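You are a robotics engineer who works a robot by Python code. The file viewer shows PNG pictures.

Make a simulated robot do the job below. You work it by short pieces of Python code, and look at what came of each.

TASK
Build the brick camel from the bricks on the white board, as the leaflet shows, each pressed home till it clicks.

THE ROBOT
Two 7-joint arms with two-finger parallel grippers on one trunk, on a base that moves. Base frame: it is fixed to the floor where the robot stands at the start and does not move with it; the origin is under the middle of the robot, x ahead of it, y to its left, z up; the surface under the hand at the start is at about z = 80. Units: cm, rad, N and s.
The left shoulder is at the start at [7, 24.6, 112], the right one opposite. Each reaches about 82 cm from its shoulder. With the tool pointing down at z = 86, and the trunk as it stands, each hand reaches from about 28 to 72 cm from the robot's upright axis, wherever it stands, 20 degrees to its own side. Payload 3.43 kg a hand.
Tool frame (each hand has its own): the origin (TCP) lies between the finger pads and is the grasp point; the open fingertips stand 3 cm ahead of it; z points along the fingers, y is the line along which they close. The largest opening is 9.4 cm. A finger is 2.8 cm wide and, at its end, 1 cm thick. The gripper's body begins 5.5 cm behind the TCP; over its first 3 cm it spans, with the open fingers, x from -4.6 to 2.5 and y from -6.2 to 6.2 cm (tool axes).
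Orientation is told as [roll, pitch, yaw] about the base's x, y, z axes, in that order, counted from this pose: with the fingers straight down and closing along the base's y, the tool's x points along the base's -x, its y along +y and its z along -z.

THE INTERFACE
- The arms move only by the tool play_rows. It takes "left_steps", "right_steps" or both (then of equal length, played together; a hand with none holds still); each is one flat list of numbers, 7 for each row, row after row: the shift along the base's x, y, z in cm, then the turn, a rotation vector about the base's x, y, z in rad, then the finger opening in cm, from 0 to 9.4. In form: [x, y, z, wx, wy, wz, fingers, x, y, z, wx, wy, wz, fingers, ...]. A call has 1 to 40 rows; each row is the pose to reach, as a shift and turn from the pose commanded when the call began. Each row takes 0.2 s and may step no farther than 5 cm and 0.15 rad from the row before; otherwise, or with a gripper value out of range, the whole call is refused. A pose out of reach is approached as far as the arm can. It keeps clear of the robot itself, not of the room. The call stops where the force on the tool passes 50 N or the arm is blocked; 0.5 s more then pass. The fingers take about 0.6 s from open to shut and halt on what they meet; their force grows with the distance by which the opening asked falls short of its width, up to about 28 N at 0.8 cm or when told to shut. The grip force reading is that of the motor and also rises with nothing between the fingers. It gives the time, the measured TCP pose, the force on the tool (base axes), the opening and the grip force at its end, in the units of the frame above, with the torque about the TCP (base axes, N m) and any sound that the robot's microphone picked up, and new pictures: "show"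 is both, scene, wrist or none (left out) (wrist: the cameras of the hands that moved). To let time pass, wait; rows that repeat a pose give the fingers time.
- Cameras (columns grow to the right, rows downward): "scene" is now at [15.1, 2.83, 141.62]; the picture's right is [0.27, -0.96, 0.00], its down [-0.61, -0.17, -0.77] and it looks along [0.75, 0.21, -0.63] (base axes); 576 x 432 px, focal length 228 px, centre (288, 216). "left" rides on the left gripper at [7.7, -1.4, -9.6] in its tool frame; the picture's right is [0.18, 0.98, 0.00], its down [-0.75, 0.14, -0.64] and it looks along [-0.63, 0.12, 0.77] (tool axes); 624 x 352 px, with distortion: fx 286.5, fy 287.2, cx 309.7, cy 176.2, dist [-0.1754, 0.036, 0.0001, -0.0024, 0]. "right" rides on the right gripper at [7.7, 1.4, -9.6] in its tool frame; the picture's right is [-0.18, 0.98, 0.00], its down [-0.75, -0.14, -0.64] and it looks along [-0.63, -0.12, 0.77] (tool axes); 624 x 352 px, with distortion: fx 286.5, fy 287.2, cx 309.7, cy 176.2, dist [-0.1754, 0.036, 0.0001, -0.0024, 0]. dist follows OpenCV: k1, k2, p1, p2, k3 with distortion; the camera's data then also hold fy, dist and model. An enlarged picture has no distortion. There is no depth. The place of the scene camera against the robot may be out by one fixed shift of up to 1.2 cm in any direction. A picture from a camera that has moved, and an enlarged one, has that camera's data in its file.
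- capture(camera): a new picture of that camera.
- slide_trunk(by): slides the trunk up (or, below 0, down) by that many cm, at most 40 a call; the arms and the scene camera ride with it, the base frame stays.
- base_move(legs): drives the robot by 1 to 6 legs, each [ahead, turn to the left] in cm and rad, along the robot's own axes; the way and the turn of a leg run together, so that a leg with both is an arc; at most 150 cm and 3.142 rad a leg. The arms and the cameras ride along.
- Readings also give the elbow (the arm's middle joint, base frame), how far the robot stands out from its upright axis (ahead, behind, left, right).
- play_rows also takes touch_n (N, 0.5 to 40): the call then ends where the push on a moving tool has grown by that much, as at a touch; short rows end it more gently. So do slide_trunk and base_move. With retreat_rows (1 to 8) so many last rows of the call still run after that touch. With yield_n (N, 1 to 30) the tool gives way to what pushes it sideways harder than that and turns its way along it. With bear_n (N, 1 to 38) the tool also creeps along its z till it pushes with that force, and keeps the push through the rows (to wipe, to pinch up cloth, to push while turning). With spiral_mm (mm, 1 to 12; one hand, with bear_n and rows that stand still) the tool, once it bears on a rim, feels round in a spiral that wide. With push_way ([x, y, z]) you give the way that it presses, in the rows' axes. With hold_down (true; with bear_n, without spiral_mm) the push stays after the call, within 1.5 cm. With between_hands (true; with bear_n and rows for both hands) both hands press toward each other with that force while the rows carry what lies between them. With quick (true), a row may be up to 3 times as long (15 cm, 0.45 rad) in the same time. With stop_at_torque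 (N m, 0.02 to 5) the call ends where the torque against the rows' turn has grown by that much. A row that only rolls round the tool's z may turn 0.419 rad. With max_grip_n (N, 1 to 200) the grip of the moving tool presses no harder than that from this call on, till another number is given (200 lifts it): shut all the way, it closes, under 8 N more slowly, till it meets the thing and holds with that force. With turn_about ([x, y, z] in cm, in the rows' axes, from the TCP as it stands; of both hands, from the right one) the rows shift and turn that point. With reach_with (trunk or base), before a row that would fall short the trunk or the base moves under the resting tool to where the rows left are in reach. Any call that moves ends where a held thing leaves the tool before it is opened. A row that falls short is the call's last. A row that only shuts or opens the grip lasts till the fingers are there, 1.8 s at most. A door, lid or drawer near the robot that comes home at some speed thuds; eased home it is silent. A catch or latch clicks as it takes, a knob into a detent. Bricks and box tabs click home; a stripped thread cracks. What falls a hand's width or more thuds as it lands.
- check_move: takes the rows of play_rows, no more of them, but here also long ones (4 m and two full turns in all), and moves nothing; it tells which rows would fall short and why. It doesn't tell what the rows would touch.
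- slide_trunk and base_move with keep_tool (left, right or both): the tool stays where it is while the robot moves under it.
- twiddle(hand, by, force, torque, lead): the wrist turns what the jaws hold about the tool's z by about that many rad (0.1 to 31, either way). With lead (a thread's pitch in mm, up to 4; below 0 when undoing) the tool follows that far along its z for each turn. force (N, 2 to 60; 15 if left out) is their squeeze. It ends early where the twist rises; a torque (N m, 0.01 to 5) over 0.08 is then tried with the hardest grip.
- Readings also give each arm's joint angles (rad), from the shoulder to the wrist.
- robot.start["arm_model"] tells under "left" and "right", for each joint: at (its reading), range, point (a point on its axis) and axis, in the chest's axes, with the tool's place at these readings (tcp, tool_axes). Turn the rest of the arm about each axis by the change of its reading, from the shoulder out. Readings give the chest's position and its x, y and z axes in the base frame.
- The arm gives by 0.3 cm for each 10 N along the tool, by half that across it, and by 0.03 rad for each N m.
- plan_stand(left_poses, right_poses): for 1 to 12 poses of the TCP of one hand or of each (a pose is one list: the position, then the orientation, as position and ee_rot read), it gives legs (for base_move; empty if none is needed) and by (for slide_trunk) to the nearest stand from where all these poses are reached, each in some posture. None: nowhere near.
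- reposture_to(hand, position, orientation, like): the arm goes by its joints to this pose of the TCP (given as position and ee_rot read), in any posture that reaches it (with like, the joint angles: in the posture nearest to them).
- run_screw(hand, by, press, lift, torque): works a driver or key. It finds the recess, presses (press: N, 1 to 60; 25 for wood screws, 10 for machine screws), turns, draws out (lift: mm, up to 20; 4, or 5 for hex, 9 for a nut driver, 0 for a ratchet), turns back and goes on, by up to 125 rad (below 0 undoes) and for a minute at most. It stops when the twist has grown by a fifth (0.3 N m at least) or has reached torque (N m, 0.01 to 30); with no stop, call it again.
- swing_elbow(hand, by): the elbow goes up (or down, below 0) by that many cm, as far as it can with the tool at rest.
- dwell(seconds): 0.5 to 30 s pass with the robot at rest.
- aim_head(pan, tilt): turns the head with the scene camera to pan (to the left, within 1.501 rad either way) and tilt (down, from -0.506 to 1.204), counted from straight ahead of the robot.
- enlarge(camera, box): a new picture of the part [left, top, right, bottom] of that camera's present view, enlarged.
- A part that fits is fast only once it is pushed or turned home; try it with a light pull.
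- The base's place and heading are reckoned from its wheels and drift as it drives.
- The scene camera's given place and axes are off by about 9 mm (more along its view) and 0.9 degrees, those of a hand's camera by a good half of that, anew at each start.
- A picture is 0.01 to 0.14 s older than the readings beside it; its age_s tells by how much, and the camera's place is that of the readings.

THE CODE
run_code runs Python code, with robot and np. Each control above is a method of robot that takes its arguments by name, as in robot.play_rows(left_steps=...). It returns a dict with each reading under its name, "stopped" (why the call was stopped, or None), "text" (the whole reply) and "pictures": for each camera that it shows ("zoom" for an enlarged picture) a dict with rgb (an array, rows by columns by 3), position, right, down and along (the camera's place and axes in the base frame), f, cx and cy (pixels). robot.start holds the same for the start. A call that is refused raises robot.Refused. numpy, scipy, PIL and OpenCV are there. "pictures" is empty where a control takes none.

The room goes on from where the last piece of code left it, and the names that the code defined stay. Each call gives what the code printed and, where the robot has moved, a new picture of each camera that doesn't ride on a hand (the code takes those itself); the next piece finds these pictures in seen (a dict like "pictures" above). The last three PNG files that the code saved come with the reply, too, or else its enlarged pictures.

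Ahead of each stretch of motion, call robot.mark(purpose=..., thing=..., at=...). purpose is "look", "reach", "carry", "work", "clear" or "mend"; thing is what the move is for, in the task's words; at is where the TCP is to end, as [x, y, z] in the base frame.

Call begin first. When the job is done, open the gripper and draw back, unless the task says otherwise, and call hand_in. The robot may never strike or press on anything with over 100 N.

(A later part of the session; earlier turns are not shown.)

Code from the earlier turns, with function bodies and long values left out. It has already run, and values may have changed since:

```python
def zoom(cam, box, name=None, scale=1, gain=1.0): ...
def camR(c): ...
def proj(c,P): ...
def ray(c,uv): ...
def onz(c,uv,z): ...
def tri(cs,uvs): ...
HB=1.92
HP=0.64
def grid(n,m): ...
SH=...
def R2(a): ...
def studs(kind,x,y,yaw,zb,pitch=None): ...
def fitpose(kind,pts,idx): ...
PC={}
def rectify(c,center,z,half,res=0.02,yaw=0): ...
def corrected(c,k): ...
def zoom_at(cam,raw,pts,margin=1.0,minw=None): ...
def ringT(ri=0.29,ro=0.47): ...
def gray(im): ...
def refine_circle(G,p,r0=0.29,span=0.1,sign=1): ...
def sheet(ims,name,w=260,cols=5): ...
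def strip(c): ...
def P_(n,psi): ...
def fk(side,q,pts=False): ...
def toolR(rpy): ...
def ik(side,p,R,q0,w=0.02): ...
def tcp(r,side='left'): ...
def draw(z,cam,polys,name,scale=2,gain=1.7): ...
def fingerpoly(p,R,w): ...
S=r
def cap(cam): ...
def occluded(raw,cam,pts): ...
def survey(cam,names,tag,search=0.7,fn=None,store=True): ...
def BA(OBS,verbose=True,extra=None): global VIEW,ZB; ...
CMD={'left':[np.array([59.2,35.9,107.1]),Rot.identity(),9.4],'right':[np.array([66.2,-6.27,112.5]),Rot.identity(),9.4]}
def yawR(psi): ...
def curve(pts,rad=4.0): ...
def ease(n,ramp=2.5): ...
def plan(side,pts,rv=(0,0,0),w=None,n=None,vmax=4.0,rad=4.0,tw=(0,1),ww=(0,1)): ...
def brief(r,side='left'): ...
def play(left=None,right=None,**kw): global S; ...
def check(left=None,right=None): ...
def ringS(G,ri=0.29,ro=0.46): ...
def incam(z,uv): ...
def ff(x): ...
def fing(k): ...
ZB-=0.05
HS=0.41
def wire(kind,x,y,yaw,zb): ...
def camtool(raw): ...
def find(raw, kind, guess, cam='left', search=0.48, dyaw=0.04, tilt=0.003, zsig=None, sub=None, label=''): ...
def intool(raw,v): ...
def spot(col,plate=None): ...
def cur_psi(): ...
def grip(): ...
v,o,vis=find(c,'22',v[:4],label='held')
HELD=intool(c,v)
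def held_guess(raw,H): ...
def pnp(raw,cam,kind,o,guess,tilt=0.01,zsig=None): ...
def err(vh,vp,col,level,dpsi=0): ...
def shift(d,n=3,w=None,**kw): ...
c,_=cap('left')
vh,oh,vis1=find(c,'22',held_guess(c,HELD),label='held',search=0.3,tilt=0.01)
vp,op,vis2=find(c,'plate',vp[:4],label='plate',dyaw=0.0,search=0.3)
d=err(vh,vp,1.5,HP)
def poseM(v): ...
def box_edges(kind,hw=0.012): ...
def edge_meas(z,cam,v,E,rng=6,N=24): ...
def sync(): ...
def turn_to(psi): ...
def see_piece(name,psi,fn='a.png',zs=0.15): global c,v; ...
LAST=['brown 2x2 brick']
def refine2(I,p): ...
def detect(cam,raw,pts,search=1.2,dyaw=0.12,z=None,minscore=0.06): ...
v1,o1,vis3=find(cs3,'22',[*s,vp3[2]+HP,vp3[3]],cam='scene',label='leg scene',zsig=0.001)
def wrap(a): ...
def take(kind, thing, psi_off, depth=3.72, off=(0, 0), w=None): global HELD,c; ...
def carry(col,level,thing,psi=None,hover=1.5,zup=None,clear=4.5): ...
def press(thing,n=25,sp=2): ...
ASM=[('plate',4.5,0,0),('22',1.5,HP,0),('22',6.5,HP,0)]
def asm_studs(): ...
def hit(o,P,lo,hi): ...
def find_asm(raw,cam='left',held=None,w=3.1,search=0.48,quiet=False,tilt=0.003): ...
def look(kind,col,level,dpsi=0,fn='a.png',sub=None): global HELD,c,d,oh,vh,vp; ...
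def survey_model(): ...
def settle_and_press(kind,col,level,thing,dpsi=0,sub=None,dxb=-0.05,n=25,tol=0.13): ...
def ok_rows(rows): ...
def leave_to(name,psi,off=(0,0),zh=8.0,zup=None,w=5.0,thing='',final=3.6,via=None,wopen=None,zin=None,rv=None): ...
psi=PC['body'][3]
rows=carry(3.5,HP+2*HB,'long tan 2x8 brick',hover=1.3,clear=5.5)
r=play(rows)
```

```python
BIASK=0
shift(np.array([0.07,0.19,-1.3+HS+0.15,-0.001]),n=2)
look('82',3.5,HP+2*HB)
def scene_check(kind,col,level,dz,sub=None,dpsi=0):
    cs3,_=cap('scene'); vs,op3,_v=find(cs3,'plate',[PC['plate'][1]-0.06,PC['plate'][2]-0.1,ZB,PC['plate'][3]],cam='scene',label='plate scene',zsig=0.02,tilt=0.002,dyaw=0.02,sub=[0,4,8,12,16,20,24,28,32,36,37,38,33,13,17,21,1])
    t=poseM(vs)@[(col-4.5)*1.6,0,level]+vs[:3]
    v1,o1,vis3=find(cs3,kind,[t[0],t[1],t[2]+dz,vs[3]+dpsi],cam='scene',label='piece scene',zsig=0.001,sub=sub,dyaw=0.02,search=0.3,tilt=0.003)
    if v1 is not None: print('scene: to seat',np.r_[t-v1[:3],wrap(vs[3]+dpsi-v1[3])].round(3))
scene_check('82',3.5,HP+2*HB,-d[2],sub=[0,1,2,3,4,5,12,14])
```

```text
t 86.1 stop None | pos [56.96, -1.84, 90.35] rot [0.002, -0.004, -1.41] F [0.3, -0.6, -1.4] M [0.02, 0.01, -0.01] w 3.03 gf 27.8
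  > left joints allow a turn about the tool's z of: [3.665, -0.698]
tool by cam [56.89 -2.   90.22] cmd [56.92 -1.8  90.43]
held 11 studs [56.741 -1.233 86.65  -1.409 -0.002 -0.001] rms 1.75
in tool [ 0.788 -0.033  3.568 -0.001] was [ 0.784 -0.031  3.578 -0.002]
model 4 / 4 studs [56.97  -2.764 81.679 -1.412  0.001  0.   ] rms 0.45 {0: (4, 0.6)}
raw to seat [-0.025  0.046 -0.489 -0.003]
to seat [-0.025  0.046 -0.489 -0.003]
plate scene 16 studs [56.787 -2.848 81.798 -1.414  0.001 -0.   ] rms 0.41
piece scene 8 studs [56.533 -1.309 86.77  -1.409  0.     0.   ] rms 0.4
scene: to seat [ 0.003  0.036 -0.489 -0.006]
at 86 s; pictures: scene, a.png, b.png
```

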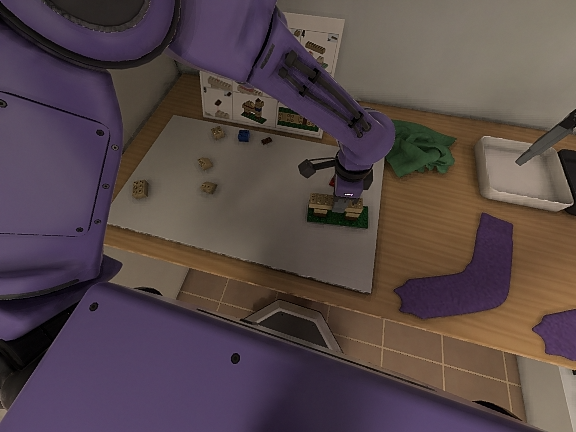

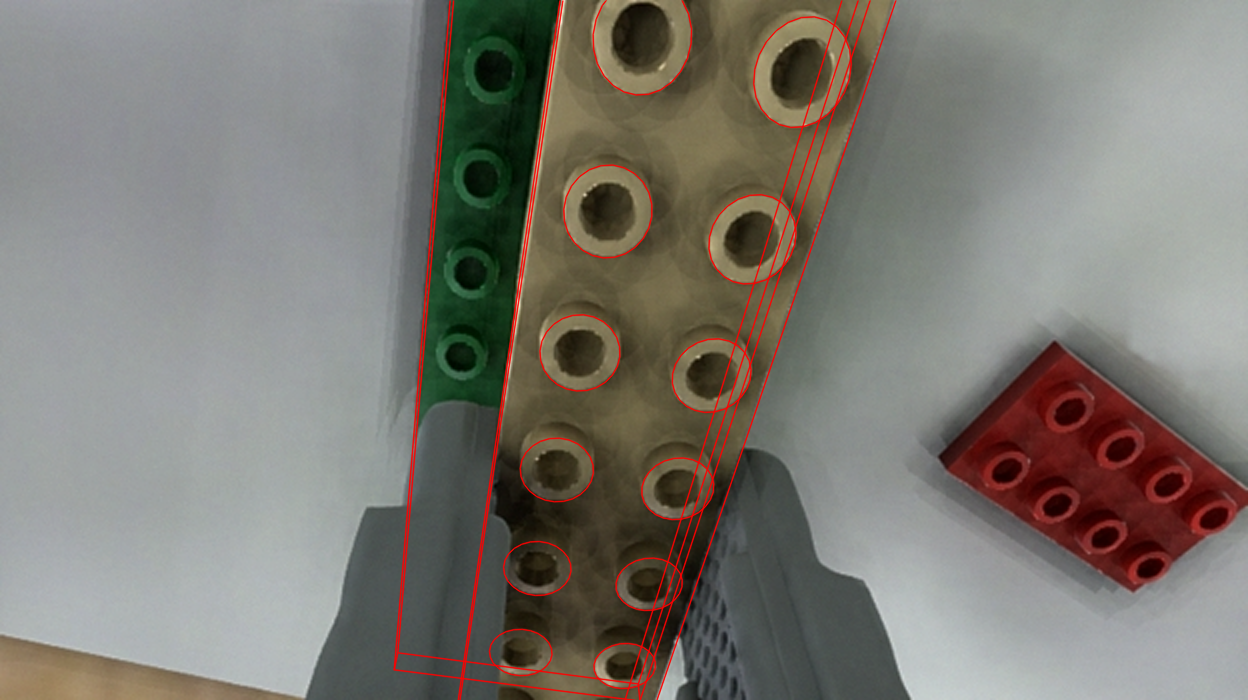

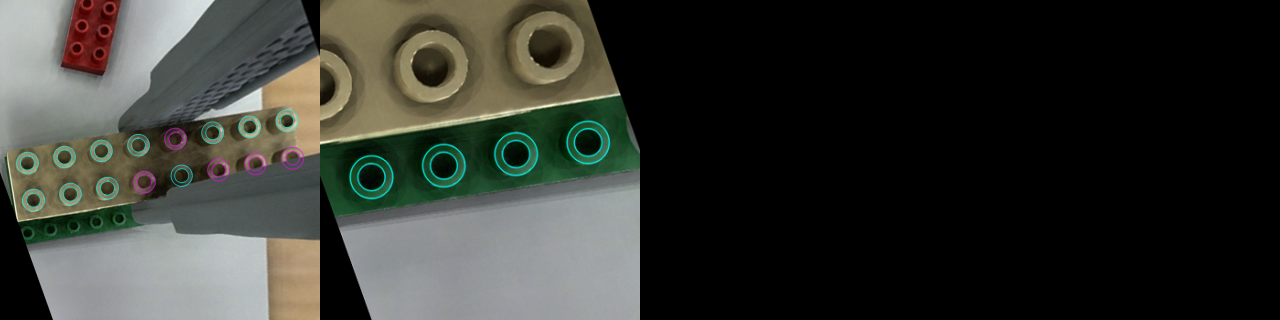

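```python
def push(thing,dd,depth,n=28):
    robot.mark(purpose="work",thing=thing,at=[float(q) for q in CMD['left'][0]+[dd[0],dd[1],dd[2]]])
    zs=np.linspace(0,dd[2]-depth,6)[1:]
    rows=np.array([[dd[0],dd[1],z_,0,0,dd[3],0] for z_ in zs])
    return play(rows,touch_n=n)
r=push('long tan 2x8 brick',[-0.02,0.04,-0.49,-0.004],1.0,n=30)
look('82',3.5,HP+2*HB)
```

```text
t 87.5 stop None | pos [56.97, -1.87, 89.76] rot [0.005, -0.002, -1.41] F [-1.0, 0.4, 21.3] M [-0.13, 0.08, 0.1] w 3.03 gf 28.1
  > left joints allow a turn about the tool's z of: [3.491, -0.698]
  > heard: click
tool by cam [56.89 -1.87 89.82] cmd [56.9  -1.76 88.94]
held 11 studs [56.751 -1.102 86.257 -1.413  0.    -0.   ] rms 1.69
in tool [ 0.788 -0.037  3.562 -0.001] was [ 0.784 -0.031  3.578 -0.002]
model 4 / 4 studs [57.001 -2.684 81.781 -1.41   0.001  0.   ] rms 0.56 {0: (4, 0.7)}
raw to seat [-0.005 -0.006  0.005  0.002]
to seat [-0.005 -0.006  0.005  0.002]
at 88 s; pictures: scene, a.png, b.png
```

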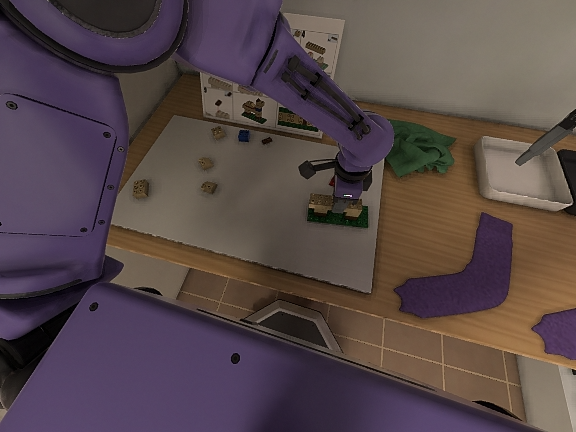

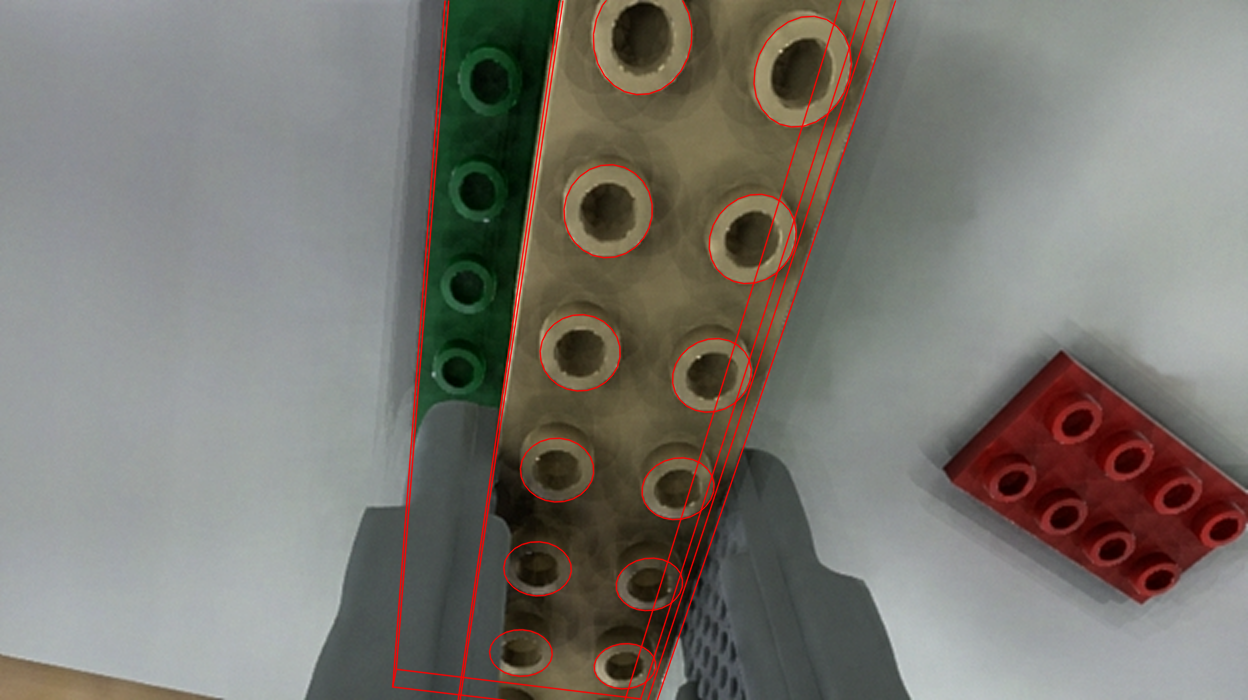

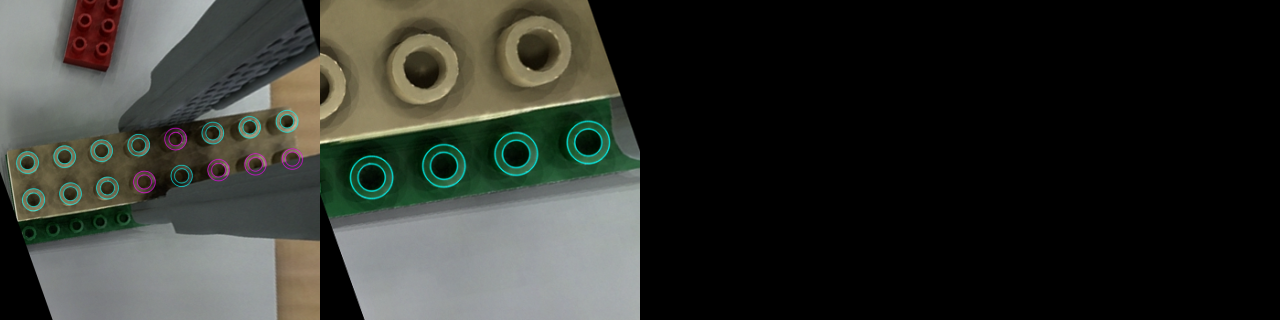

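```python
ASM.append(('82',3.5,HP+2*HB,0)); PC['plate'][1:4]=[56.95,-2.75,-1.412]
def leave_to(name,psi,off=(0,0),zh=8.0,zup=None,w=5.0,thing='',final=3.6,via=None,wopen=None,zin=None,rv=None):
    k,x,y,a=PC[name][:4]; t=np.array([x,y])+R2(psi)@np.array(off,float)
    up=max(0.0,(S['left_contact_force'][2]-3)*0.04); keep=list(CMD['left'])
    p0=CMD['left'][0]+[0,0,up]; zup=zup or max(p0[2]+5,ZB+11); wopen=wopen or w
    pts=[[p0[0],p0[1],zup]]+(via or [])+[[t[0],t[1],zin or max(ZB+zh+3,min(zup,ZB+14))],[t[0],t[1],ZB+zh]]
    L_=curve([p0]+pts)[1][-1]; CMD['left']=[p0,keep[1],wopen]
    rows=plan('left',pts,turn_to(psi) if rv is None else rv,w,tw=(min(0.3,4.0/L_),1-min(0.15,2/L_)),ww=(0.2,0.8)); CMD['left']=keep
    ok_rows(rows+[0,0,up,0,0,0,0])
    robot.mark(purpose="clear",thing=LAST[0],at=[float(p0[0]),float(p0[1]),float(zup)])
    if up>0.15: play(np.array([[0,0,up,0,0,0,0],[0,0,up,0,0,0,wopen]]))
    else: play(np.array([[0,0,0,0,0,0,wopen]])); rows=rows+[0,0,up,0,0,0,0]
    assert S['left_gripper_width']>3.9
    robot.mark(purpose="reach",thing=thing,at=[float(t[0]),float(t[1]),float(ZB+final)])
    return play(rows)
psi=PC['red'][3]
r=leave_to('red',psi,w=4.8,zup=ZB+13.5,zin=ZB+13,zh=7.0,thing='red 2x4 plate',final=3.18); print(r['left_joint angles'],r['left_elbow'])
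o=see_piece('red',psi)
```

```text
t 88.4 stop None | pos [56.89, -1.82, 89.66] rot [-0.002, -0.001, -1.414] F [0.8, 0.0, -0.4] M [0.0, 0.02, -0.01] w 4.86 gf 0.0
  > left joints allow a turn about the tool's z of: [3.665, -0.698]
t 91.8 stop None | pos [68.31, -0.98, 88.82] rot [-0.003, -0.003, -0.219] F [-0.8, 0.2, 0.2] M [0.03, 0.03, -0.01] w 4.86 gf 0.1
  > left joints allow a turn about the tool's z of: [4.363, -0.524]
[2.147, -0.253, 0.469, 1.216, -0.016, -1.121, 0.738] [44.7, 15.92, 124.67]
tool by cam [68.31 -0.9  88.81] cmd [68.24 -0.81 88.81]
red 8 studs [68.282 -0.749 81.8   -0.219  0.001  0.001] rms 0.37
moved [0.046 0.062 0.001] in tool [ 0.066  0.138  7.01  -0.001]
at 92 s; pictures: scene, a.png
```

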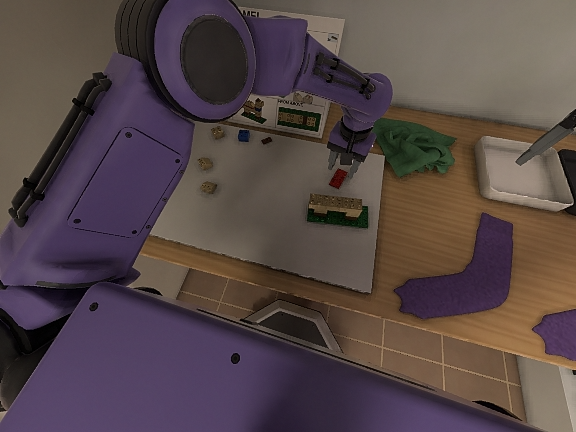

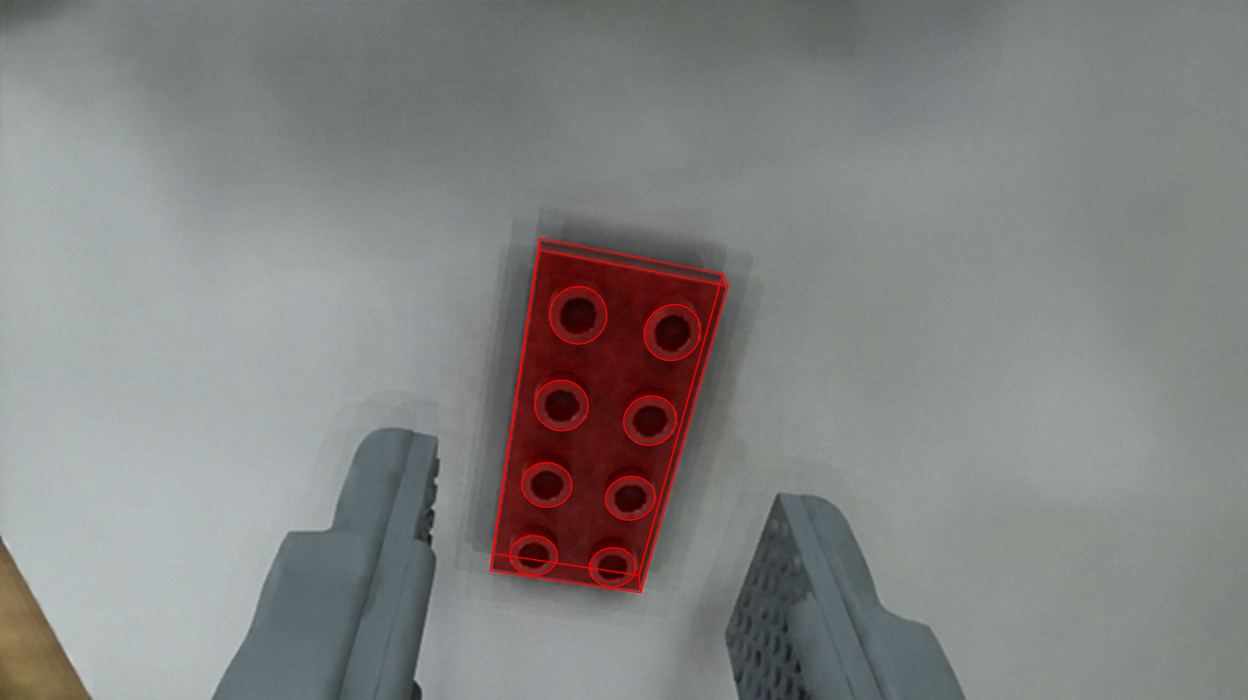

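```python
def descend(kind,psi_off,depth,off=(0,0)):
    global c1,v1,h
    p,R=camtool(c); psi_now=np.arctan2(-R[1,0],-R[0,0]); dpsi=wrap(v[3]-psi_off-psi_now)
    t=v[:3]+np.r_[R2(v[3]-psi_off)@(np.array(off,float)+[0,0.03]),depth]; dd=t-p; w=CMD['left'][2]
    u=np.array([.2,.55,.87,1]); ul=np.array([.6,.95,1,1])
    play(np.c_[ul[:,None]*dd[:2],u*dd[2],np.zeros((4,2)),ul*dpsi,np.full(4,w)])
    c1,_=cap('left'); v1,o,vis=find(c1,kind,v[:4],label='before grip',zsig=0.1)
    h=intool(c1,v1); print('in tool',h.round(3))
    z=zoom('left',[200,60,440,195]); draw(z,'left',wire(kind,v1[0],v1[1],v1[3],v1[2]),'a.png')
def shut(kind,thing,psi_off=0,zs=None):
    global HELD,c
    robot.mark(purpose="carry",thing=thing)
    r=grip(); assert 2.8<r['left_gripper_width']<3.3,'grip'
    HELD=h.copy(); HELD[1]=-0.03; HELD[3]=wrap(h[3]-psi_off)
    c,_=cap('left'); v2,o,vis=find(c,kind,held_guess(c,HELD),label='gripped',search=0.3,tilt=0.005,zsig=zs)
    if v2 is not None:
        HELD=intool(c,v2); print('held in tool',HELD.round(3))
        z=zoom('left',[200,60,440,195]); draw(z,'left',wire(kind,v2[0],v2[1],v2[3],v2[2]),'c.png')
    LAST[0]=thing
descend('42p',0,3.13)
```

```text
t 93.2 stop None | pos [68.39, -0.57, 84.94] rot [-0.001, -0.001, -0.219] F [1.0, 0.3, 0.2] M [0.0, 0.04, 0.04] w 4.86 gf 0.1
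  > left joints allow a turn about the tool's z of: [4.363, -0.873]
before grip 8 studs [68.32  -0.85  81.832 -0.219 -0.001  0.   ] rms 0.37
in tool [ 0.014 -0.185  3.085  0.001]
at 93 s; pictures: scene, a.png
```

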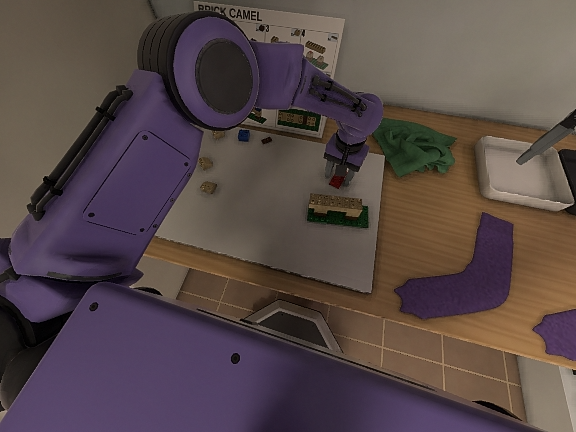

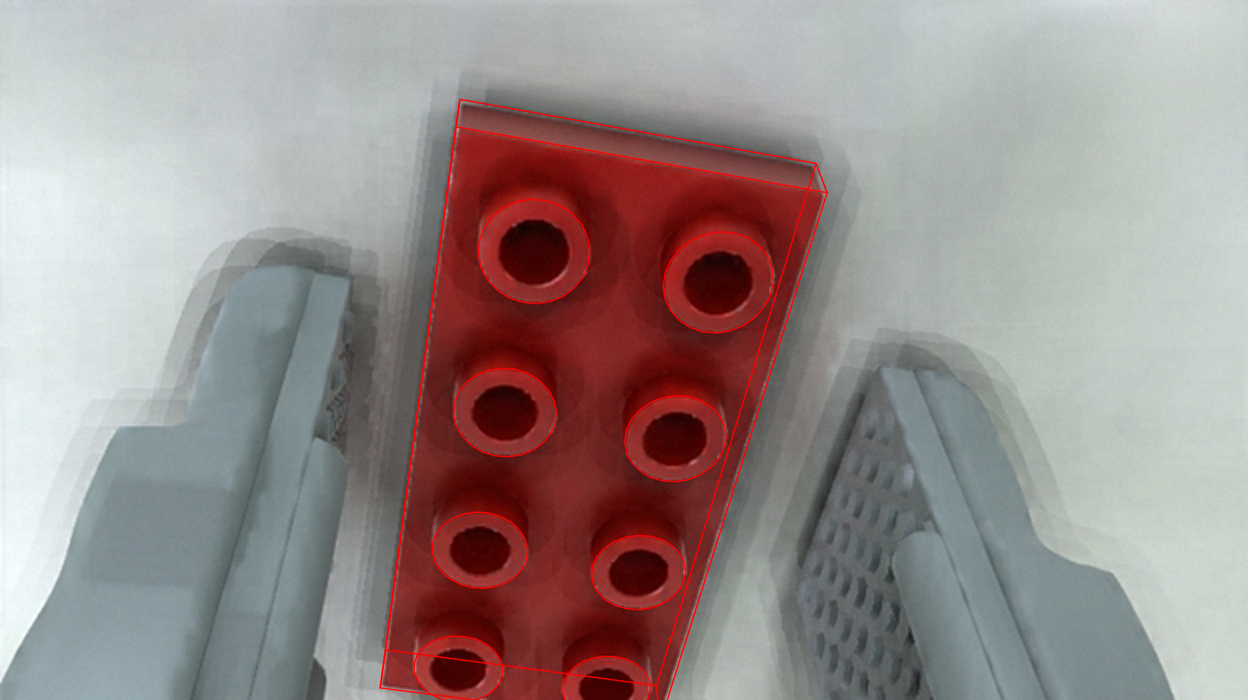

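```python
def shut(kind,thing,psi_off=0,zs=None,dz=0.0):
    global HELD,c
    robot.mark(purpose="carry",thing=thing)
    dy=(camtool(c1)[1]@[0,h[1]+0.03,0])*0.7 if abs(h[1]+0.03)>0.08 else np.zeros(3)
    r=play(np.array([[dy[0],dy[1],dz,0,0,0,0.]])); assert 2.8<r['left_gripper_width']<3.3,'grip'
    HELD=h.copy(); HELD[1]=-0.03; HELD[3]=wrap(h[3]-psi_off); HELD[2]+=dz
    c,_=cap('left'); v2,o,vis=find(c,kind,held_guess(c,HELD),label='gripped',search=0.3,tilt=0.005,zsig=zs)
    if v2 is not None:
        HELD=intool(c,v2); print('held in tool',HELD.round(3))
        z=zoom('left',[200,60,440,195]); draw(z,'left',wire(kind,v2[0],v2[1],v2[3],v2[2]),'c.png')
    LAST[0]=thing
shut('42p','red 2x4 plate',dz=0.03)
print(S['left_gripper_force'])
assert 3.0<HELD[2]<3.3
LV5=HP+3*HB
rows=carry(2.5,LV5,'red 2x4 plate',hover=1.3,clear=4.5); ok_rows(rows); print(rows.round(2))
```

```text
t 93.8 stop None | pos [68.34, -0.78, 84.94] rot [-0.001, -0.001, -0.219] F [0.5, -0.1, 0.0] M [-0.02, 0.02, -0.04] w 3.07 gf 27.8
  > left joints allow a turn about the tool's z of: [4.363, -0.873]
gripped 8 studs [68.438 -0.759 82.026 -0.221 -0.022  0.003] rms 0.72
held in tool [ 0.031 -0.035  2.941 -0.   ]
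27.8
Traceback (most recent call last):
  File "code49", line 15, in <module>
    assert 3.0<HELD[2]<3.3
           ^^^^^^^^^^^^^^^
AssertionError
at 94 s; pictures: scene, c.png
```

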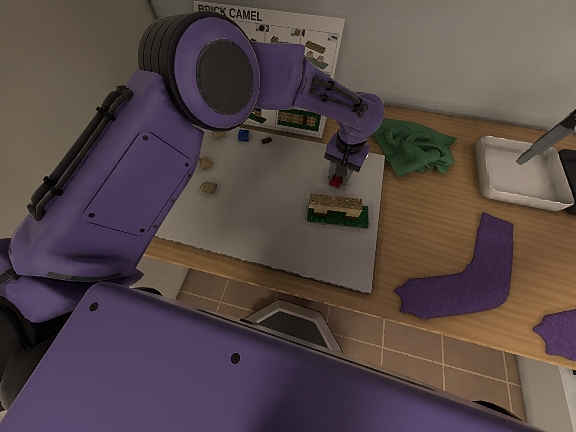

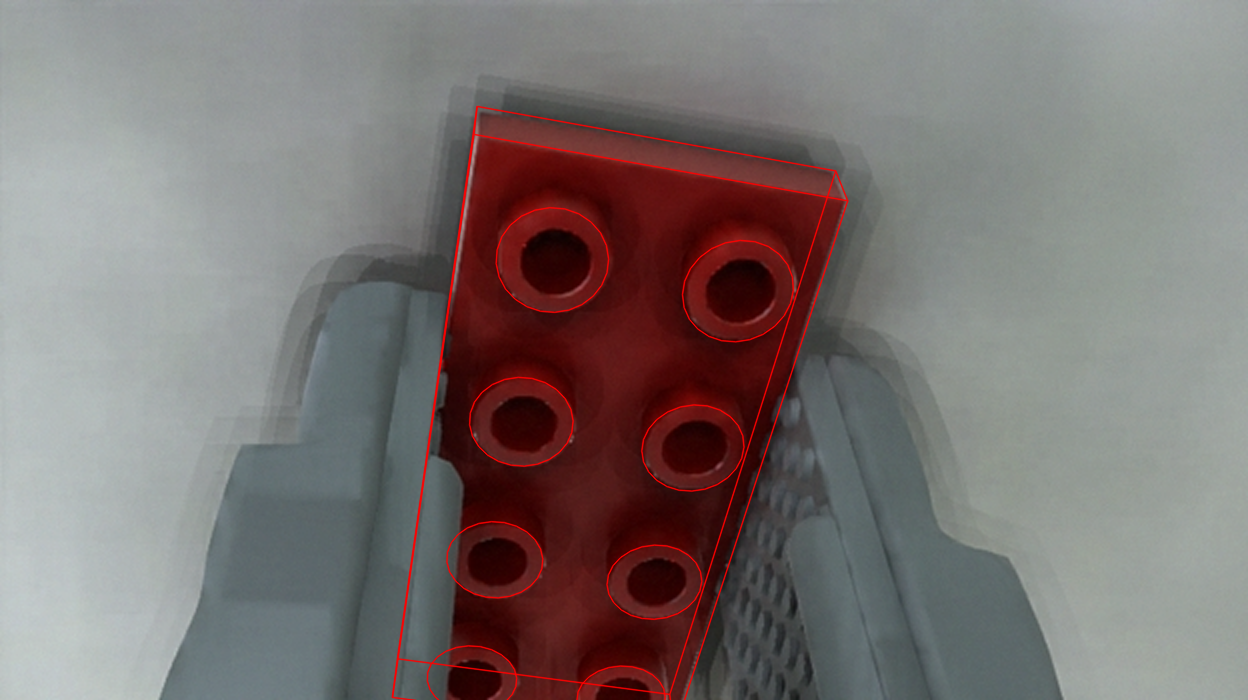

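```python
LV5=HP+3*HB
rows=carry(2.5,LV5,'red 2x4 plate',hover=1.3,clear=5.0); ok_rows(rows); print(rows[:,:3].round(1).tolist())
r=play(rows)
def look(kind,col,level,dpsi=0,fn='a.png',sub=None,maxtilt=0.02,tilt=0.005):
    global c,vh,vp,d,oh,HELD
    c,_=cap('left'); print('tool by cam',camtool(c)[0].round(2),'cmd',CMD['left'][0].round(2))
    g=held_guess(c,HELD); ns=len(SH[kind][0]) if sub is None else len(sub)
    vh,oh,vis1=find(c,kind,g,label='held',search=0.3,tilt=tilt,sub=sub,zsig=0.03 if ns==2 else None)
    if vh is not None: print('in tool',intool(c,vh).round(3),'was',HELD.round(3))
    if vh is None or len(oh)<min(ns,4) or np.abs(vh[4:]).max()>maxtilt: vh=np.r_[g,0,0]; print('using the pose from the grip')
    vp,V=find_asm(c,held=kind)
    t=poseM(vp)@[(col-4.5)*1.6,0,level]+vp[:3]
    d=np.r_[t-vh[:3],wrap(vp[3]+dpsi-vh[3])]; print('raw to seat',d.round(3))
    d[:3]-=BIASK*(camtool(c)[1]@[0.066,0,-0.054]); print('to seat',d.round(3))
    z=zoom('left',[150,10,490,202])
    draw(z,'left',wire(kind,vh[0],vh[1],vh[3],vh[2])+wire('plate',vp[0],vp[1],vp[3],vp[2])[:6],fn); sheet([vis1]+V[-3:],'b.png',320,4)
look('42p',2.5,LV5,maxtilt=0.05,tilt=0.02)
```

```text
[[0.0, 0.0, 0.4], [0.0, 0.0, 1.6], [0.0, 0.0, 3.7], [0.0, 0.0, 5.7], [-0.0, 0.0, 7.8], [-0.6, 0.1, 9.7], [-2.2, 0.2, 10.9], [-4.2, 0.4, 11.2], [-6.3, 0.6, 11.2], [-8.3, 0.8, 11.2], [-10.3, 1.0, 10.7], [-11.5, 1.1, 9.1], [-11.7, 1.1, 7.9], [-11.7, 1.1, 7.5]]
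t 97.1 stop None | pos [56.61, 0.24, 92.42] rot [0.003, 0.001, -1.411] F [-0.2, 0.9, -0.2] M [-0.05, 0.03, 0.01] w 3.07 gf 28.4
  > left joints allow a turn about the tool's z of: [4.014, -1.745]
tool by cam [56.39  0.13 92.39] cmd [56.48  0.38 92.45]
held 8 studs [56.361  0.148 89.446 -1.412 -0.009  0.021] rms 1.25
in tool [ 0.025 -0.038  2.943 -0.001] was [ 0.031 -0.035  2.941 -0.   ]
model 8 / 10 studs [57.001 -2.801 81.728 -1.413 -0.002  0.001] rms 0.83 {0: (4, 1.1), 5: (4, 0.9)}
raw to seat [ 0.146  0.227 -1.325 -0.001]
to seat [ 0.146  0.227 -1.325 -0.001]
at 97 s; pictures: scene, a.png, b.png
```

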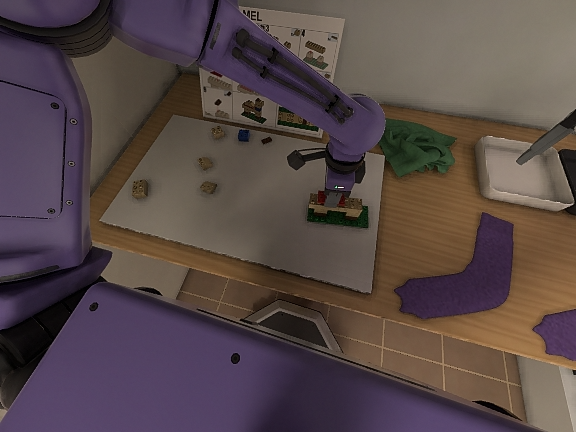

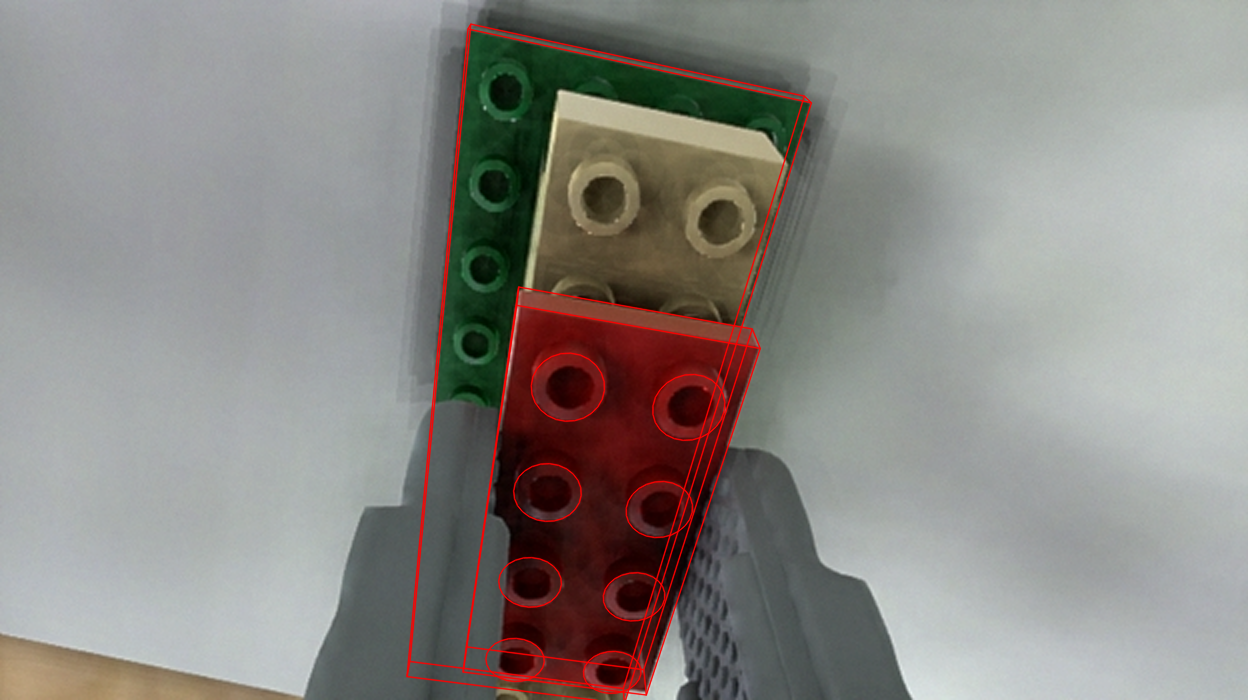

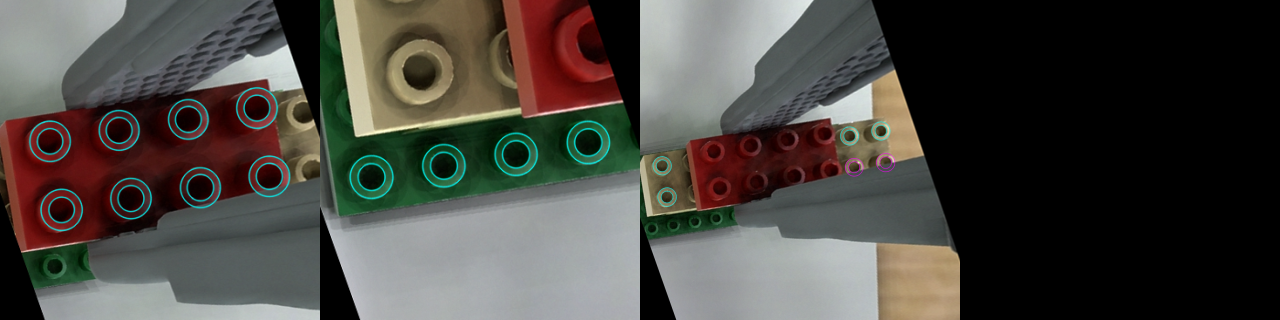

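```python
shift(d+[-0.04,0,HS+0.17,0],n=2)
look('42p',2.5,LV5,maxtilt=0.05,tilt=0.02)
```

```text
t 97.8 stop None | pos [56.65, 0.6, 91.66] rot [0.001, 0.0, -1.411] F [-0.1, 0.2, 0.2] M [-0.01, -0.01, 0.01] w 3.07 gf 28.0
  > left joints allow a turn about the tool's z of: [4.014, -1.745]
tool by cam [56.47  0.45 91.66] cmd [56.59  0.61 91.71]
held 8 studs [56.436  0.475 88.716 -1.413 -0.008  0.024] rms 1.2
in tool [ 0.028 -0.041  2.939 -0.002] was [ 0.031 -0.035  2.941 -0.   ]
model 8 / 10 studs [56.962 -2.708 81.758 -1.415 -0.002  0.001] rms 0.72 {0: (4, 0.8), 5: (5, 1.0)}
raw to seat [ 0.038 -0.008 -0.564 -0.002]
to seat [ 0.038 -0.008 -0.564 -0.002]
at 98 s; pictures: scene, a.png, b.png
```

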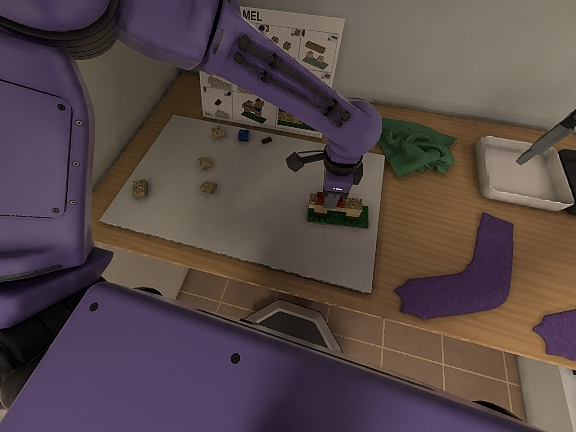

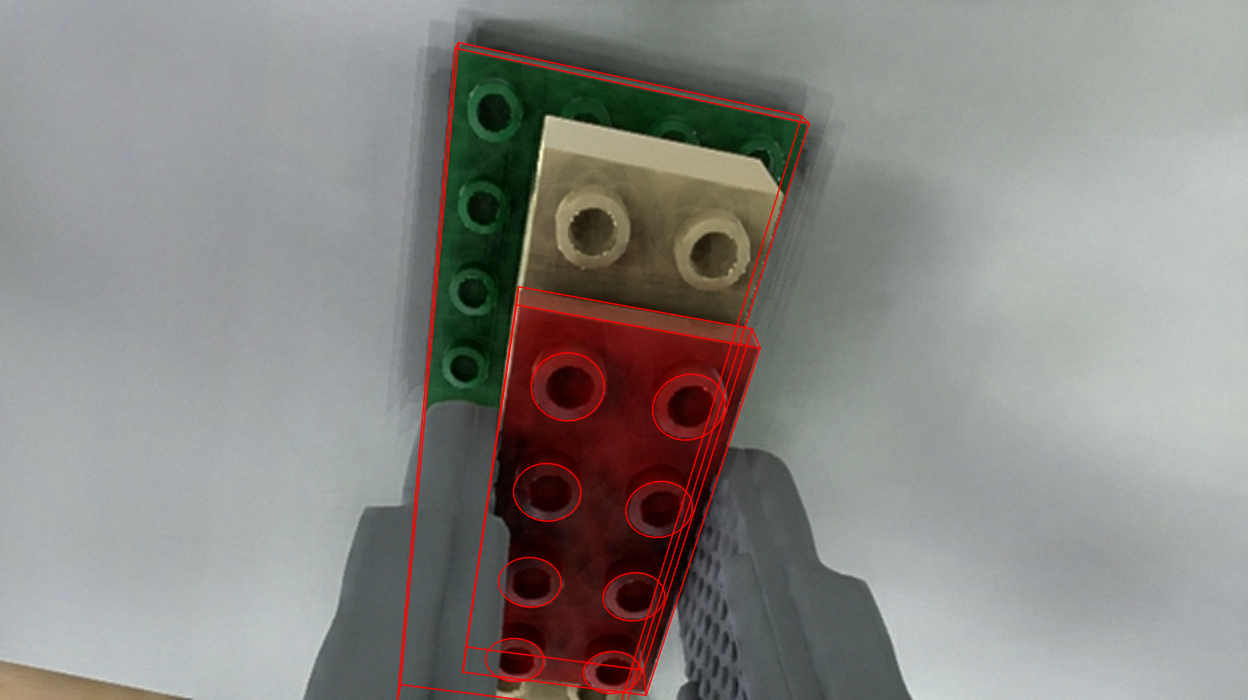

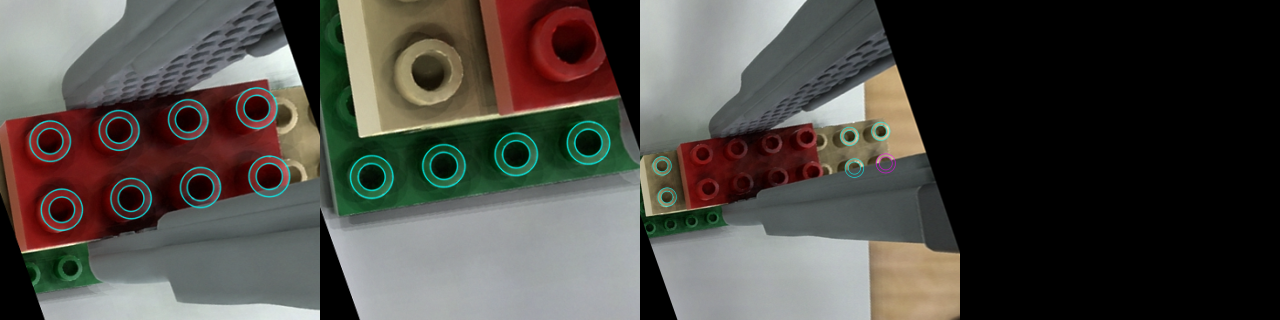

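```python
r=push('red 2x4 plate',[0.02,-0.01,-0.56,0],1.0,n=30)
look('42p',2.5,LV5,maxtilt=0.1,tilt=0.02)
```

```text
t 99.2 stop None | pos [56.66, 0.49, 91.19] rot [0.008, -0.002, -1.411] F [-1.0, 0.4, 24.3] M [0.1, 0.04, -0.01] w 3.07 gf 28.2
  > left joints allow a turn about the tool's z of: [3.665, -1.571]
  > heard: click
tool by cam [56.48  0.44 90.95] cmd [56.61  0.6  90.15]
held 8 studs [56.476  0.447 88.017 -1.411 -0.006  0.003] rms 1.35
in tool [ 0.017 -0.032  2.934 -0.002] was [ 0.031 -0.035  2.941 -0.   ]
model 8 / 10 studs [56.977 -2.696 81.635 -1.41  -0.001  0.   ] rms 0.98 {0: (4, 1.0), 5: (4, 1.3)}
raw to seat [-0.011  0.019  0.016  0.001]
to seat [-0.011  0.019  0.016  0.001]
at 99 s; pictures: scene, a.png, b.png
```

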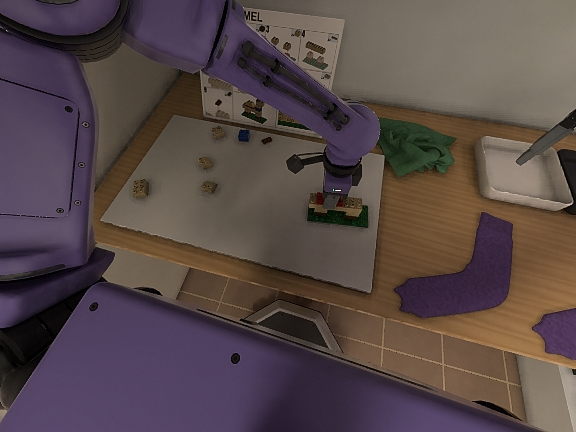

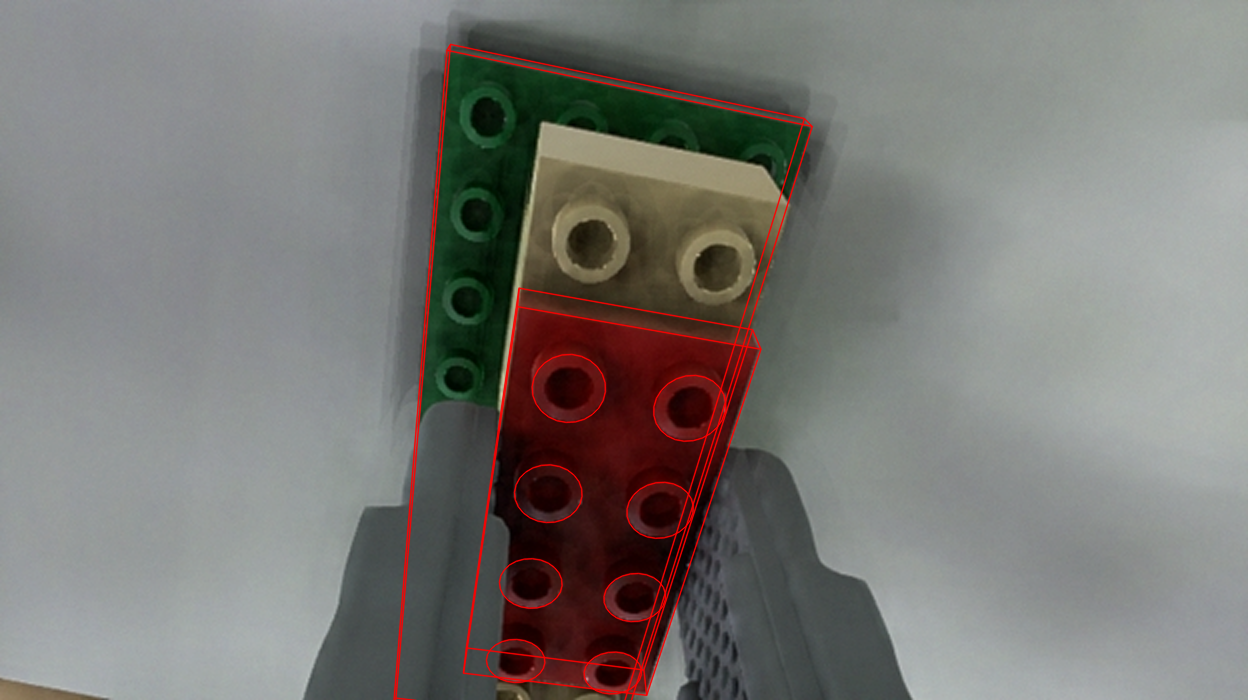

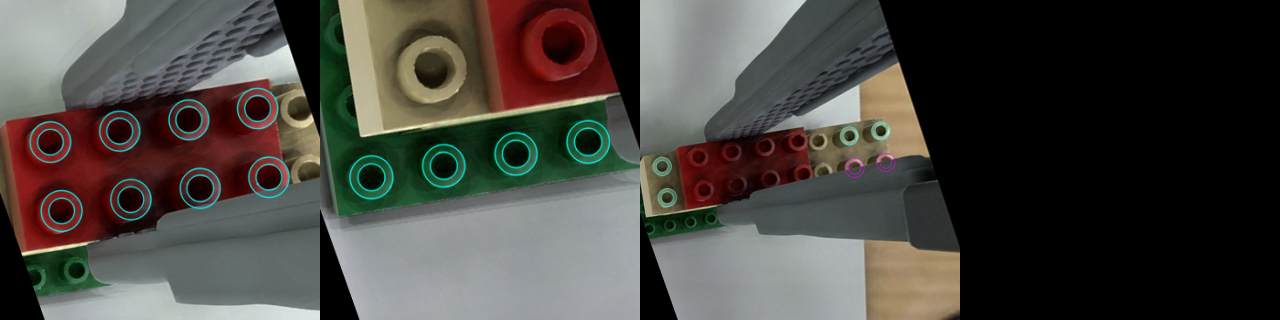

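```python
ASM.append(('42p',2.5,LV5,0)); PC['plate'][1:4]=[56.97,-2.72,-1.411]; LV6=LV5+HP
p0=CMD['left'][0].copy(); a0=cur_psi()
def long_rows(seq):
    return [float(q) for (p,a) in seq for q in [*(np.array(p)-p0),0,0,a-a0,5]]
A_=PC['slopeA'];B_=PC['slopeB']; s=spot(1.5); bl=PC['blue']; n_=spot(6.5)
seq=[([p0[0],p0[1],96],a0),([A_[1],A_[2],94],A_[3]),([A_[1],A_[2],85.3],A_[3]),([A_[1],A_[2],97],A_[3]+0.3),([s[0],s[1],97],1.73),([s[0],s[1],92.3],1.73),([s[0],s[1],98],1.73),
     ([bl[1],bl[2],95],1.767),([bl[1],bl[2],85.3],1.767),([bl[1],bl[2],97],1.767),([n_[0],n_[1],99],1.73),([n_[0],n_[1],91.5],1.73)]
print(robot.check_move(left_steps=long_rows(seq))['text'])
q=np.array(S['left_joint angles'])
for p,a in seq:
    q,e=ik('left',np.array(p)-np.array(S['chest position']),toolR([0,0,a]),q); print(np.round(p),round(a,2),q.round(2),round(e,2))
```

```text
every row is in reach
[57.  1. 96.] -1.41 [ 2.4   0.09  0.81  1.77 -0.39 -1.15 -0.03] 0.0
[55. 34. 94.] -0.04 [ 2.83  0.35 -0.13  2.11 -0.23 -0.83  0.28] 0.0
[55. 34. 85.] -0.04 [ 2.56  0.35 -0.12  2.08 -0.35 -0.56  0.24] 0.0
[55. 34. 97.] 0.26 [ 2.89  0.27 -0.16  2.1  -0.07 -0.9   0.49] 0.0
[56.  2. 97.] 1.73 [ 2.78 -0.35  0.44  1.82  0.46 -1.    2.41] 0.0
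[56.  2. 92.] 1.73 [ 2.66 -0.35  0.44  1.83  0.34 -0.85  2.42] 0.0
[56.  2. 98.] 1.73 [ 2.78 -0.29  0.47  1.81  0.38 -1.02  2.48] 0.0
[76. 31. 95.] 1.77 [ 2.21  0.19  0.07  1.1   0.17 -1.31  2.11] 0.0
[76. 31. 85.] 1.77 [ 2.01  0.19  0.07  1.07  0.12 -1.12  2.03] 0.0
[76. 31. 97.] 1.77 [ 2.24  0.19  0.07  1.09  0.19 -1.36  2.12] 0.0
[57. -6. 99.] 1.73 [ 2.64 -0.35  0.6   1.54  0.29 -1.16  2.74] 0.0
[57. -6. 92.] 1.73 [ 2.45 -0.35  0.6   1.56  0.07 -0.98  2.79] 0.0
at 99 s; pictures: scene
```

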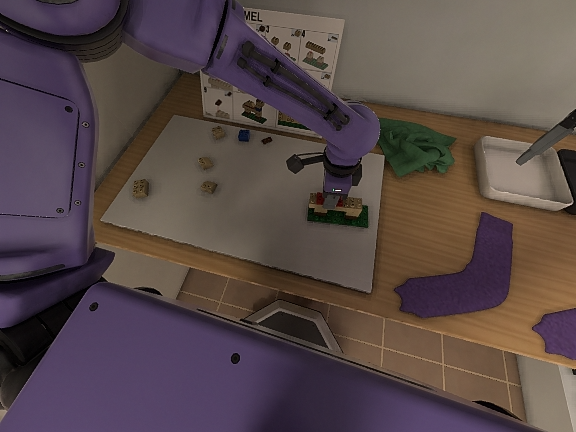

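```python
psi=PC['slopeB'][3]
r=leave_to('slopeB',psi,w=4.8,zup=ZB+14.5,zin=ZB+12,zh=7.5,thing='tan slope',final=3.5); print(r['left_joint angles'],r['left_elbow'])
o=see_piece('slopeB',psi,zs=0.07)
survey_model()
```

```text
t 100.1 stop None | pos [56.6, 0.58, 90.86] rot [0.001, -0.003, -1.413] F [0.0, 0.1, 0.3] M [-0.02, -0.01, -0.01] w 4.79 gf 0.1
  > left joints allow a turn about the tool's z of: [4.014, -1.571]
t 103.5 stop None | pos [62.17, 38.51, 89.31] rot [-0.001, 0.005, -0.689] F [-0.9, -0.5, -0.5] M [-0.01, -0.02, 0.02] w 4.79 gf 0.0
  > left joints allow a turn about the tool's z of: [3.142, -4.189]
[2.503, 0.757, 0.145, 1.754, -0.63, -1.079, -0.103] [35.2, 43.97, 127.39]
tool by cam [62.21 38.36 89.23] cmd [62.11 38.39 89.31]
slopeB 2 studs [62.183 38.376 81.781 -0.684 -0.     0.   ] rms 0.11
moved [ 0.069 -0.012  0.004] in tool [-0.013  0.001  7.449  0.001]
model 34 / 34 studs [56.844 -2.844 81.764 -1.412 -0.    -0.   ] rms 0.3 {0: (18, 0.3), 5: (8, 0.6), 6: (8, 0.3)}
at 103 s; pictures: scene, a.png, c.png
```

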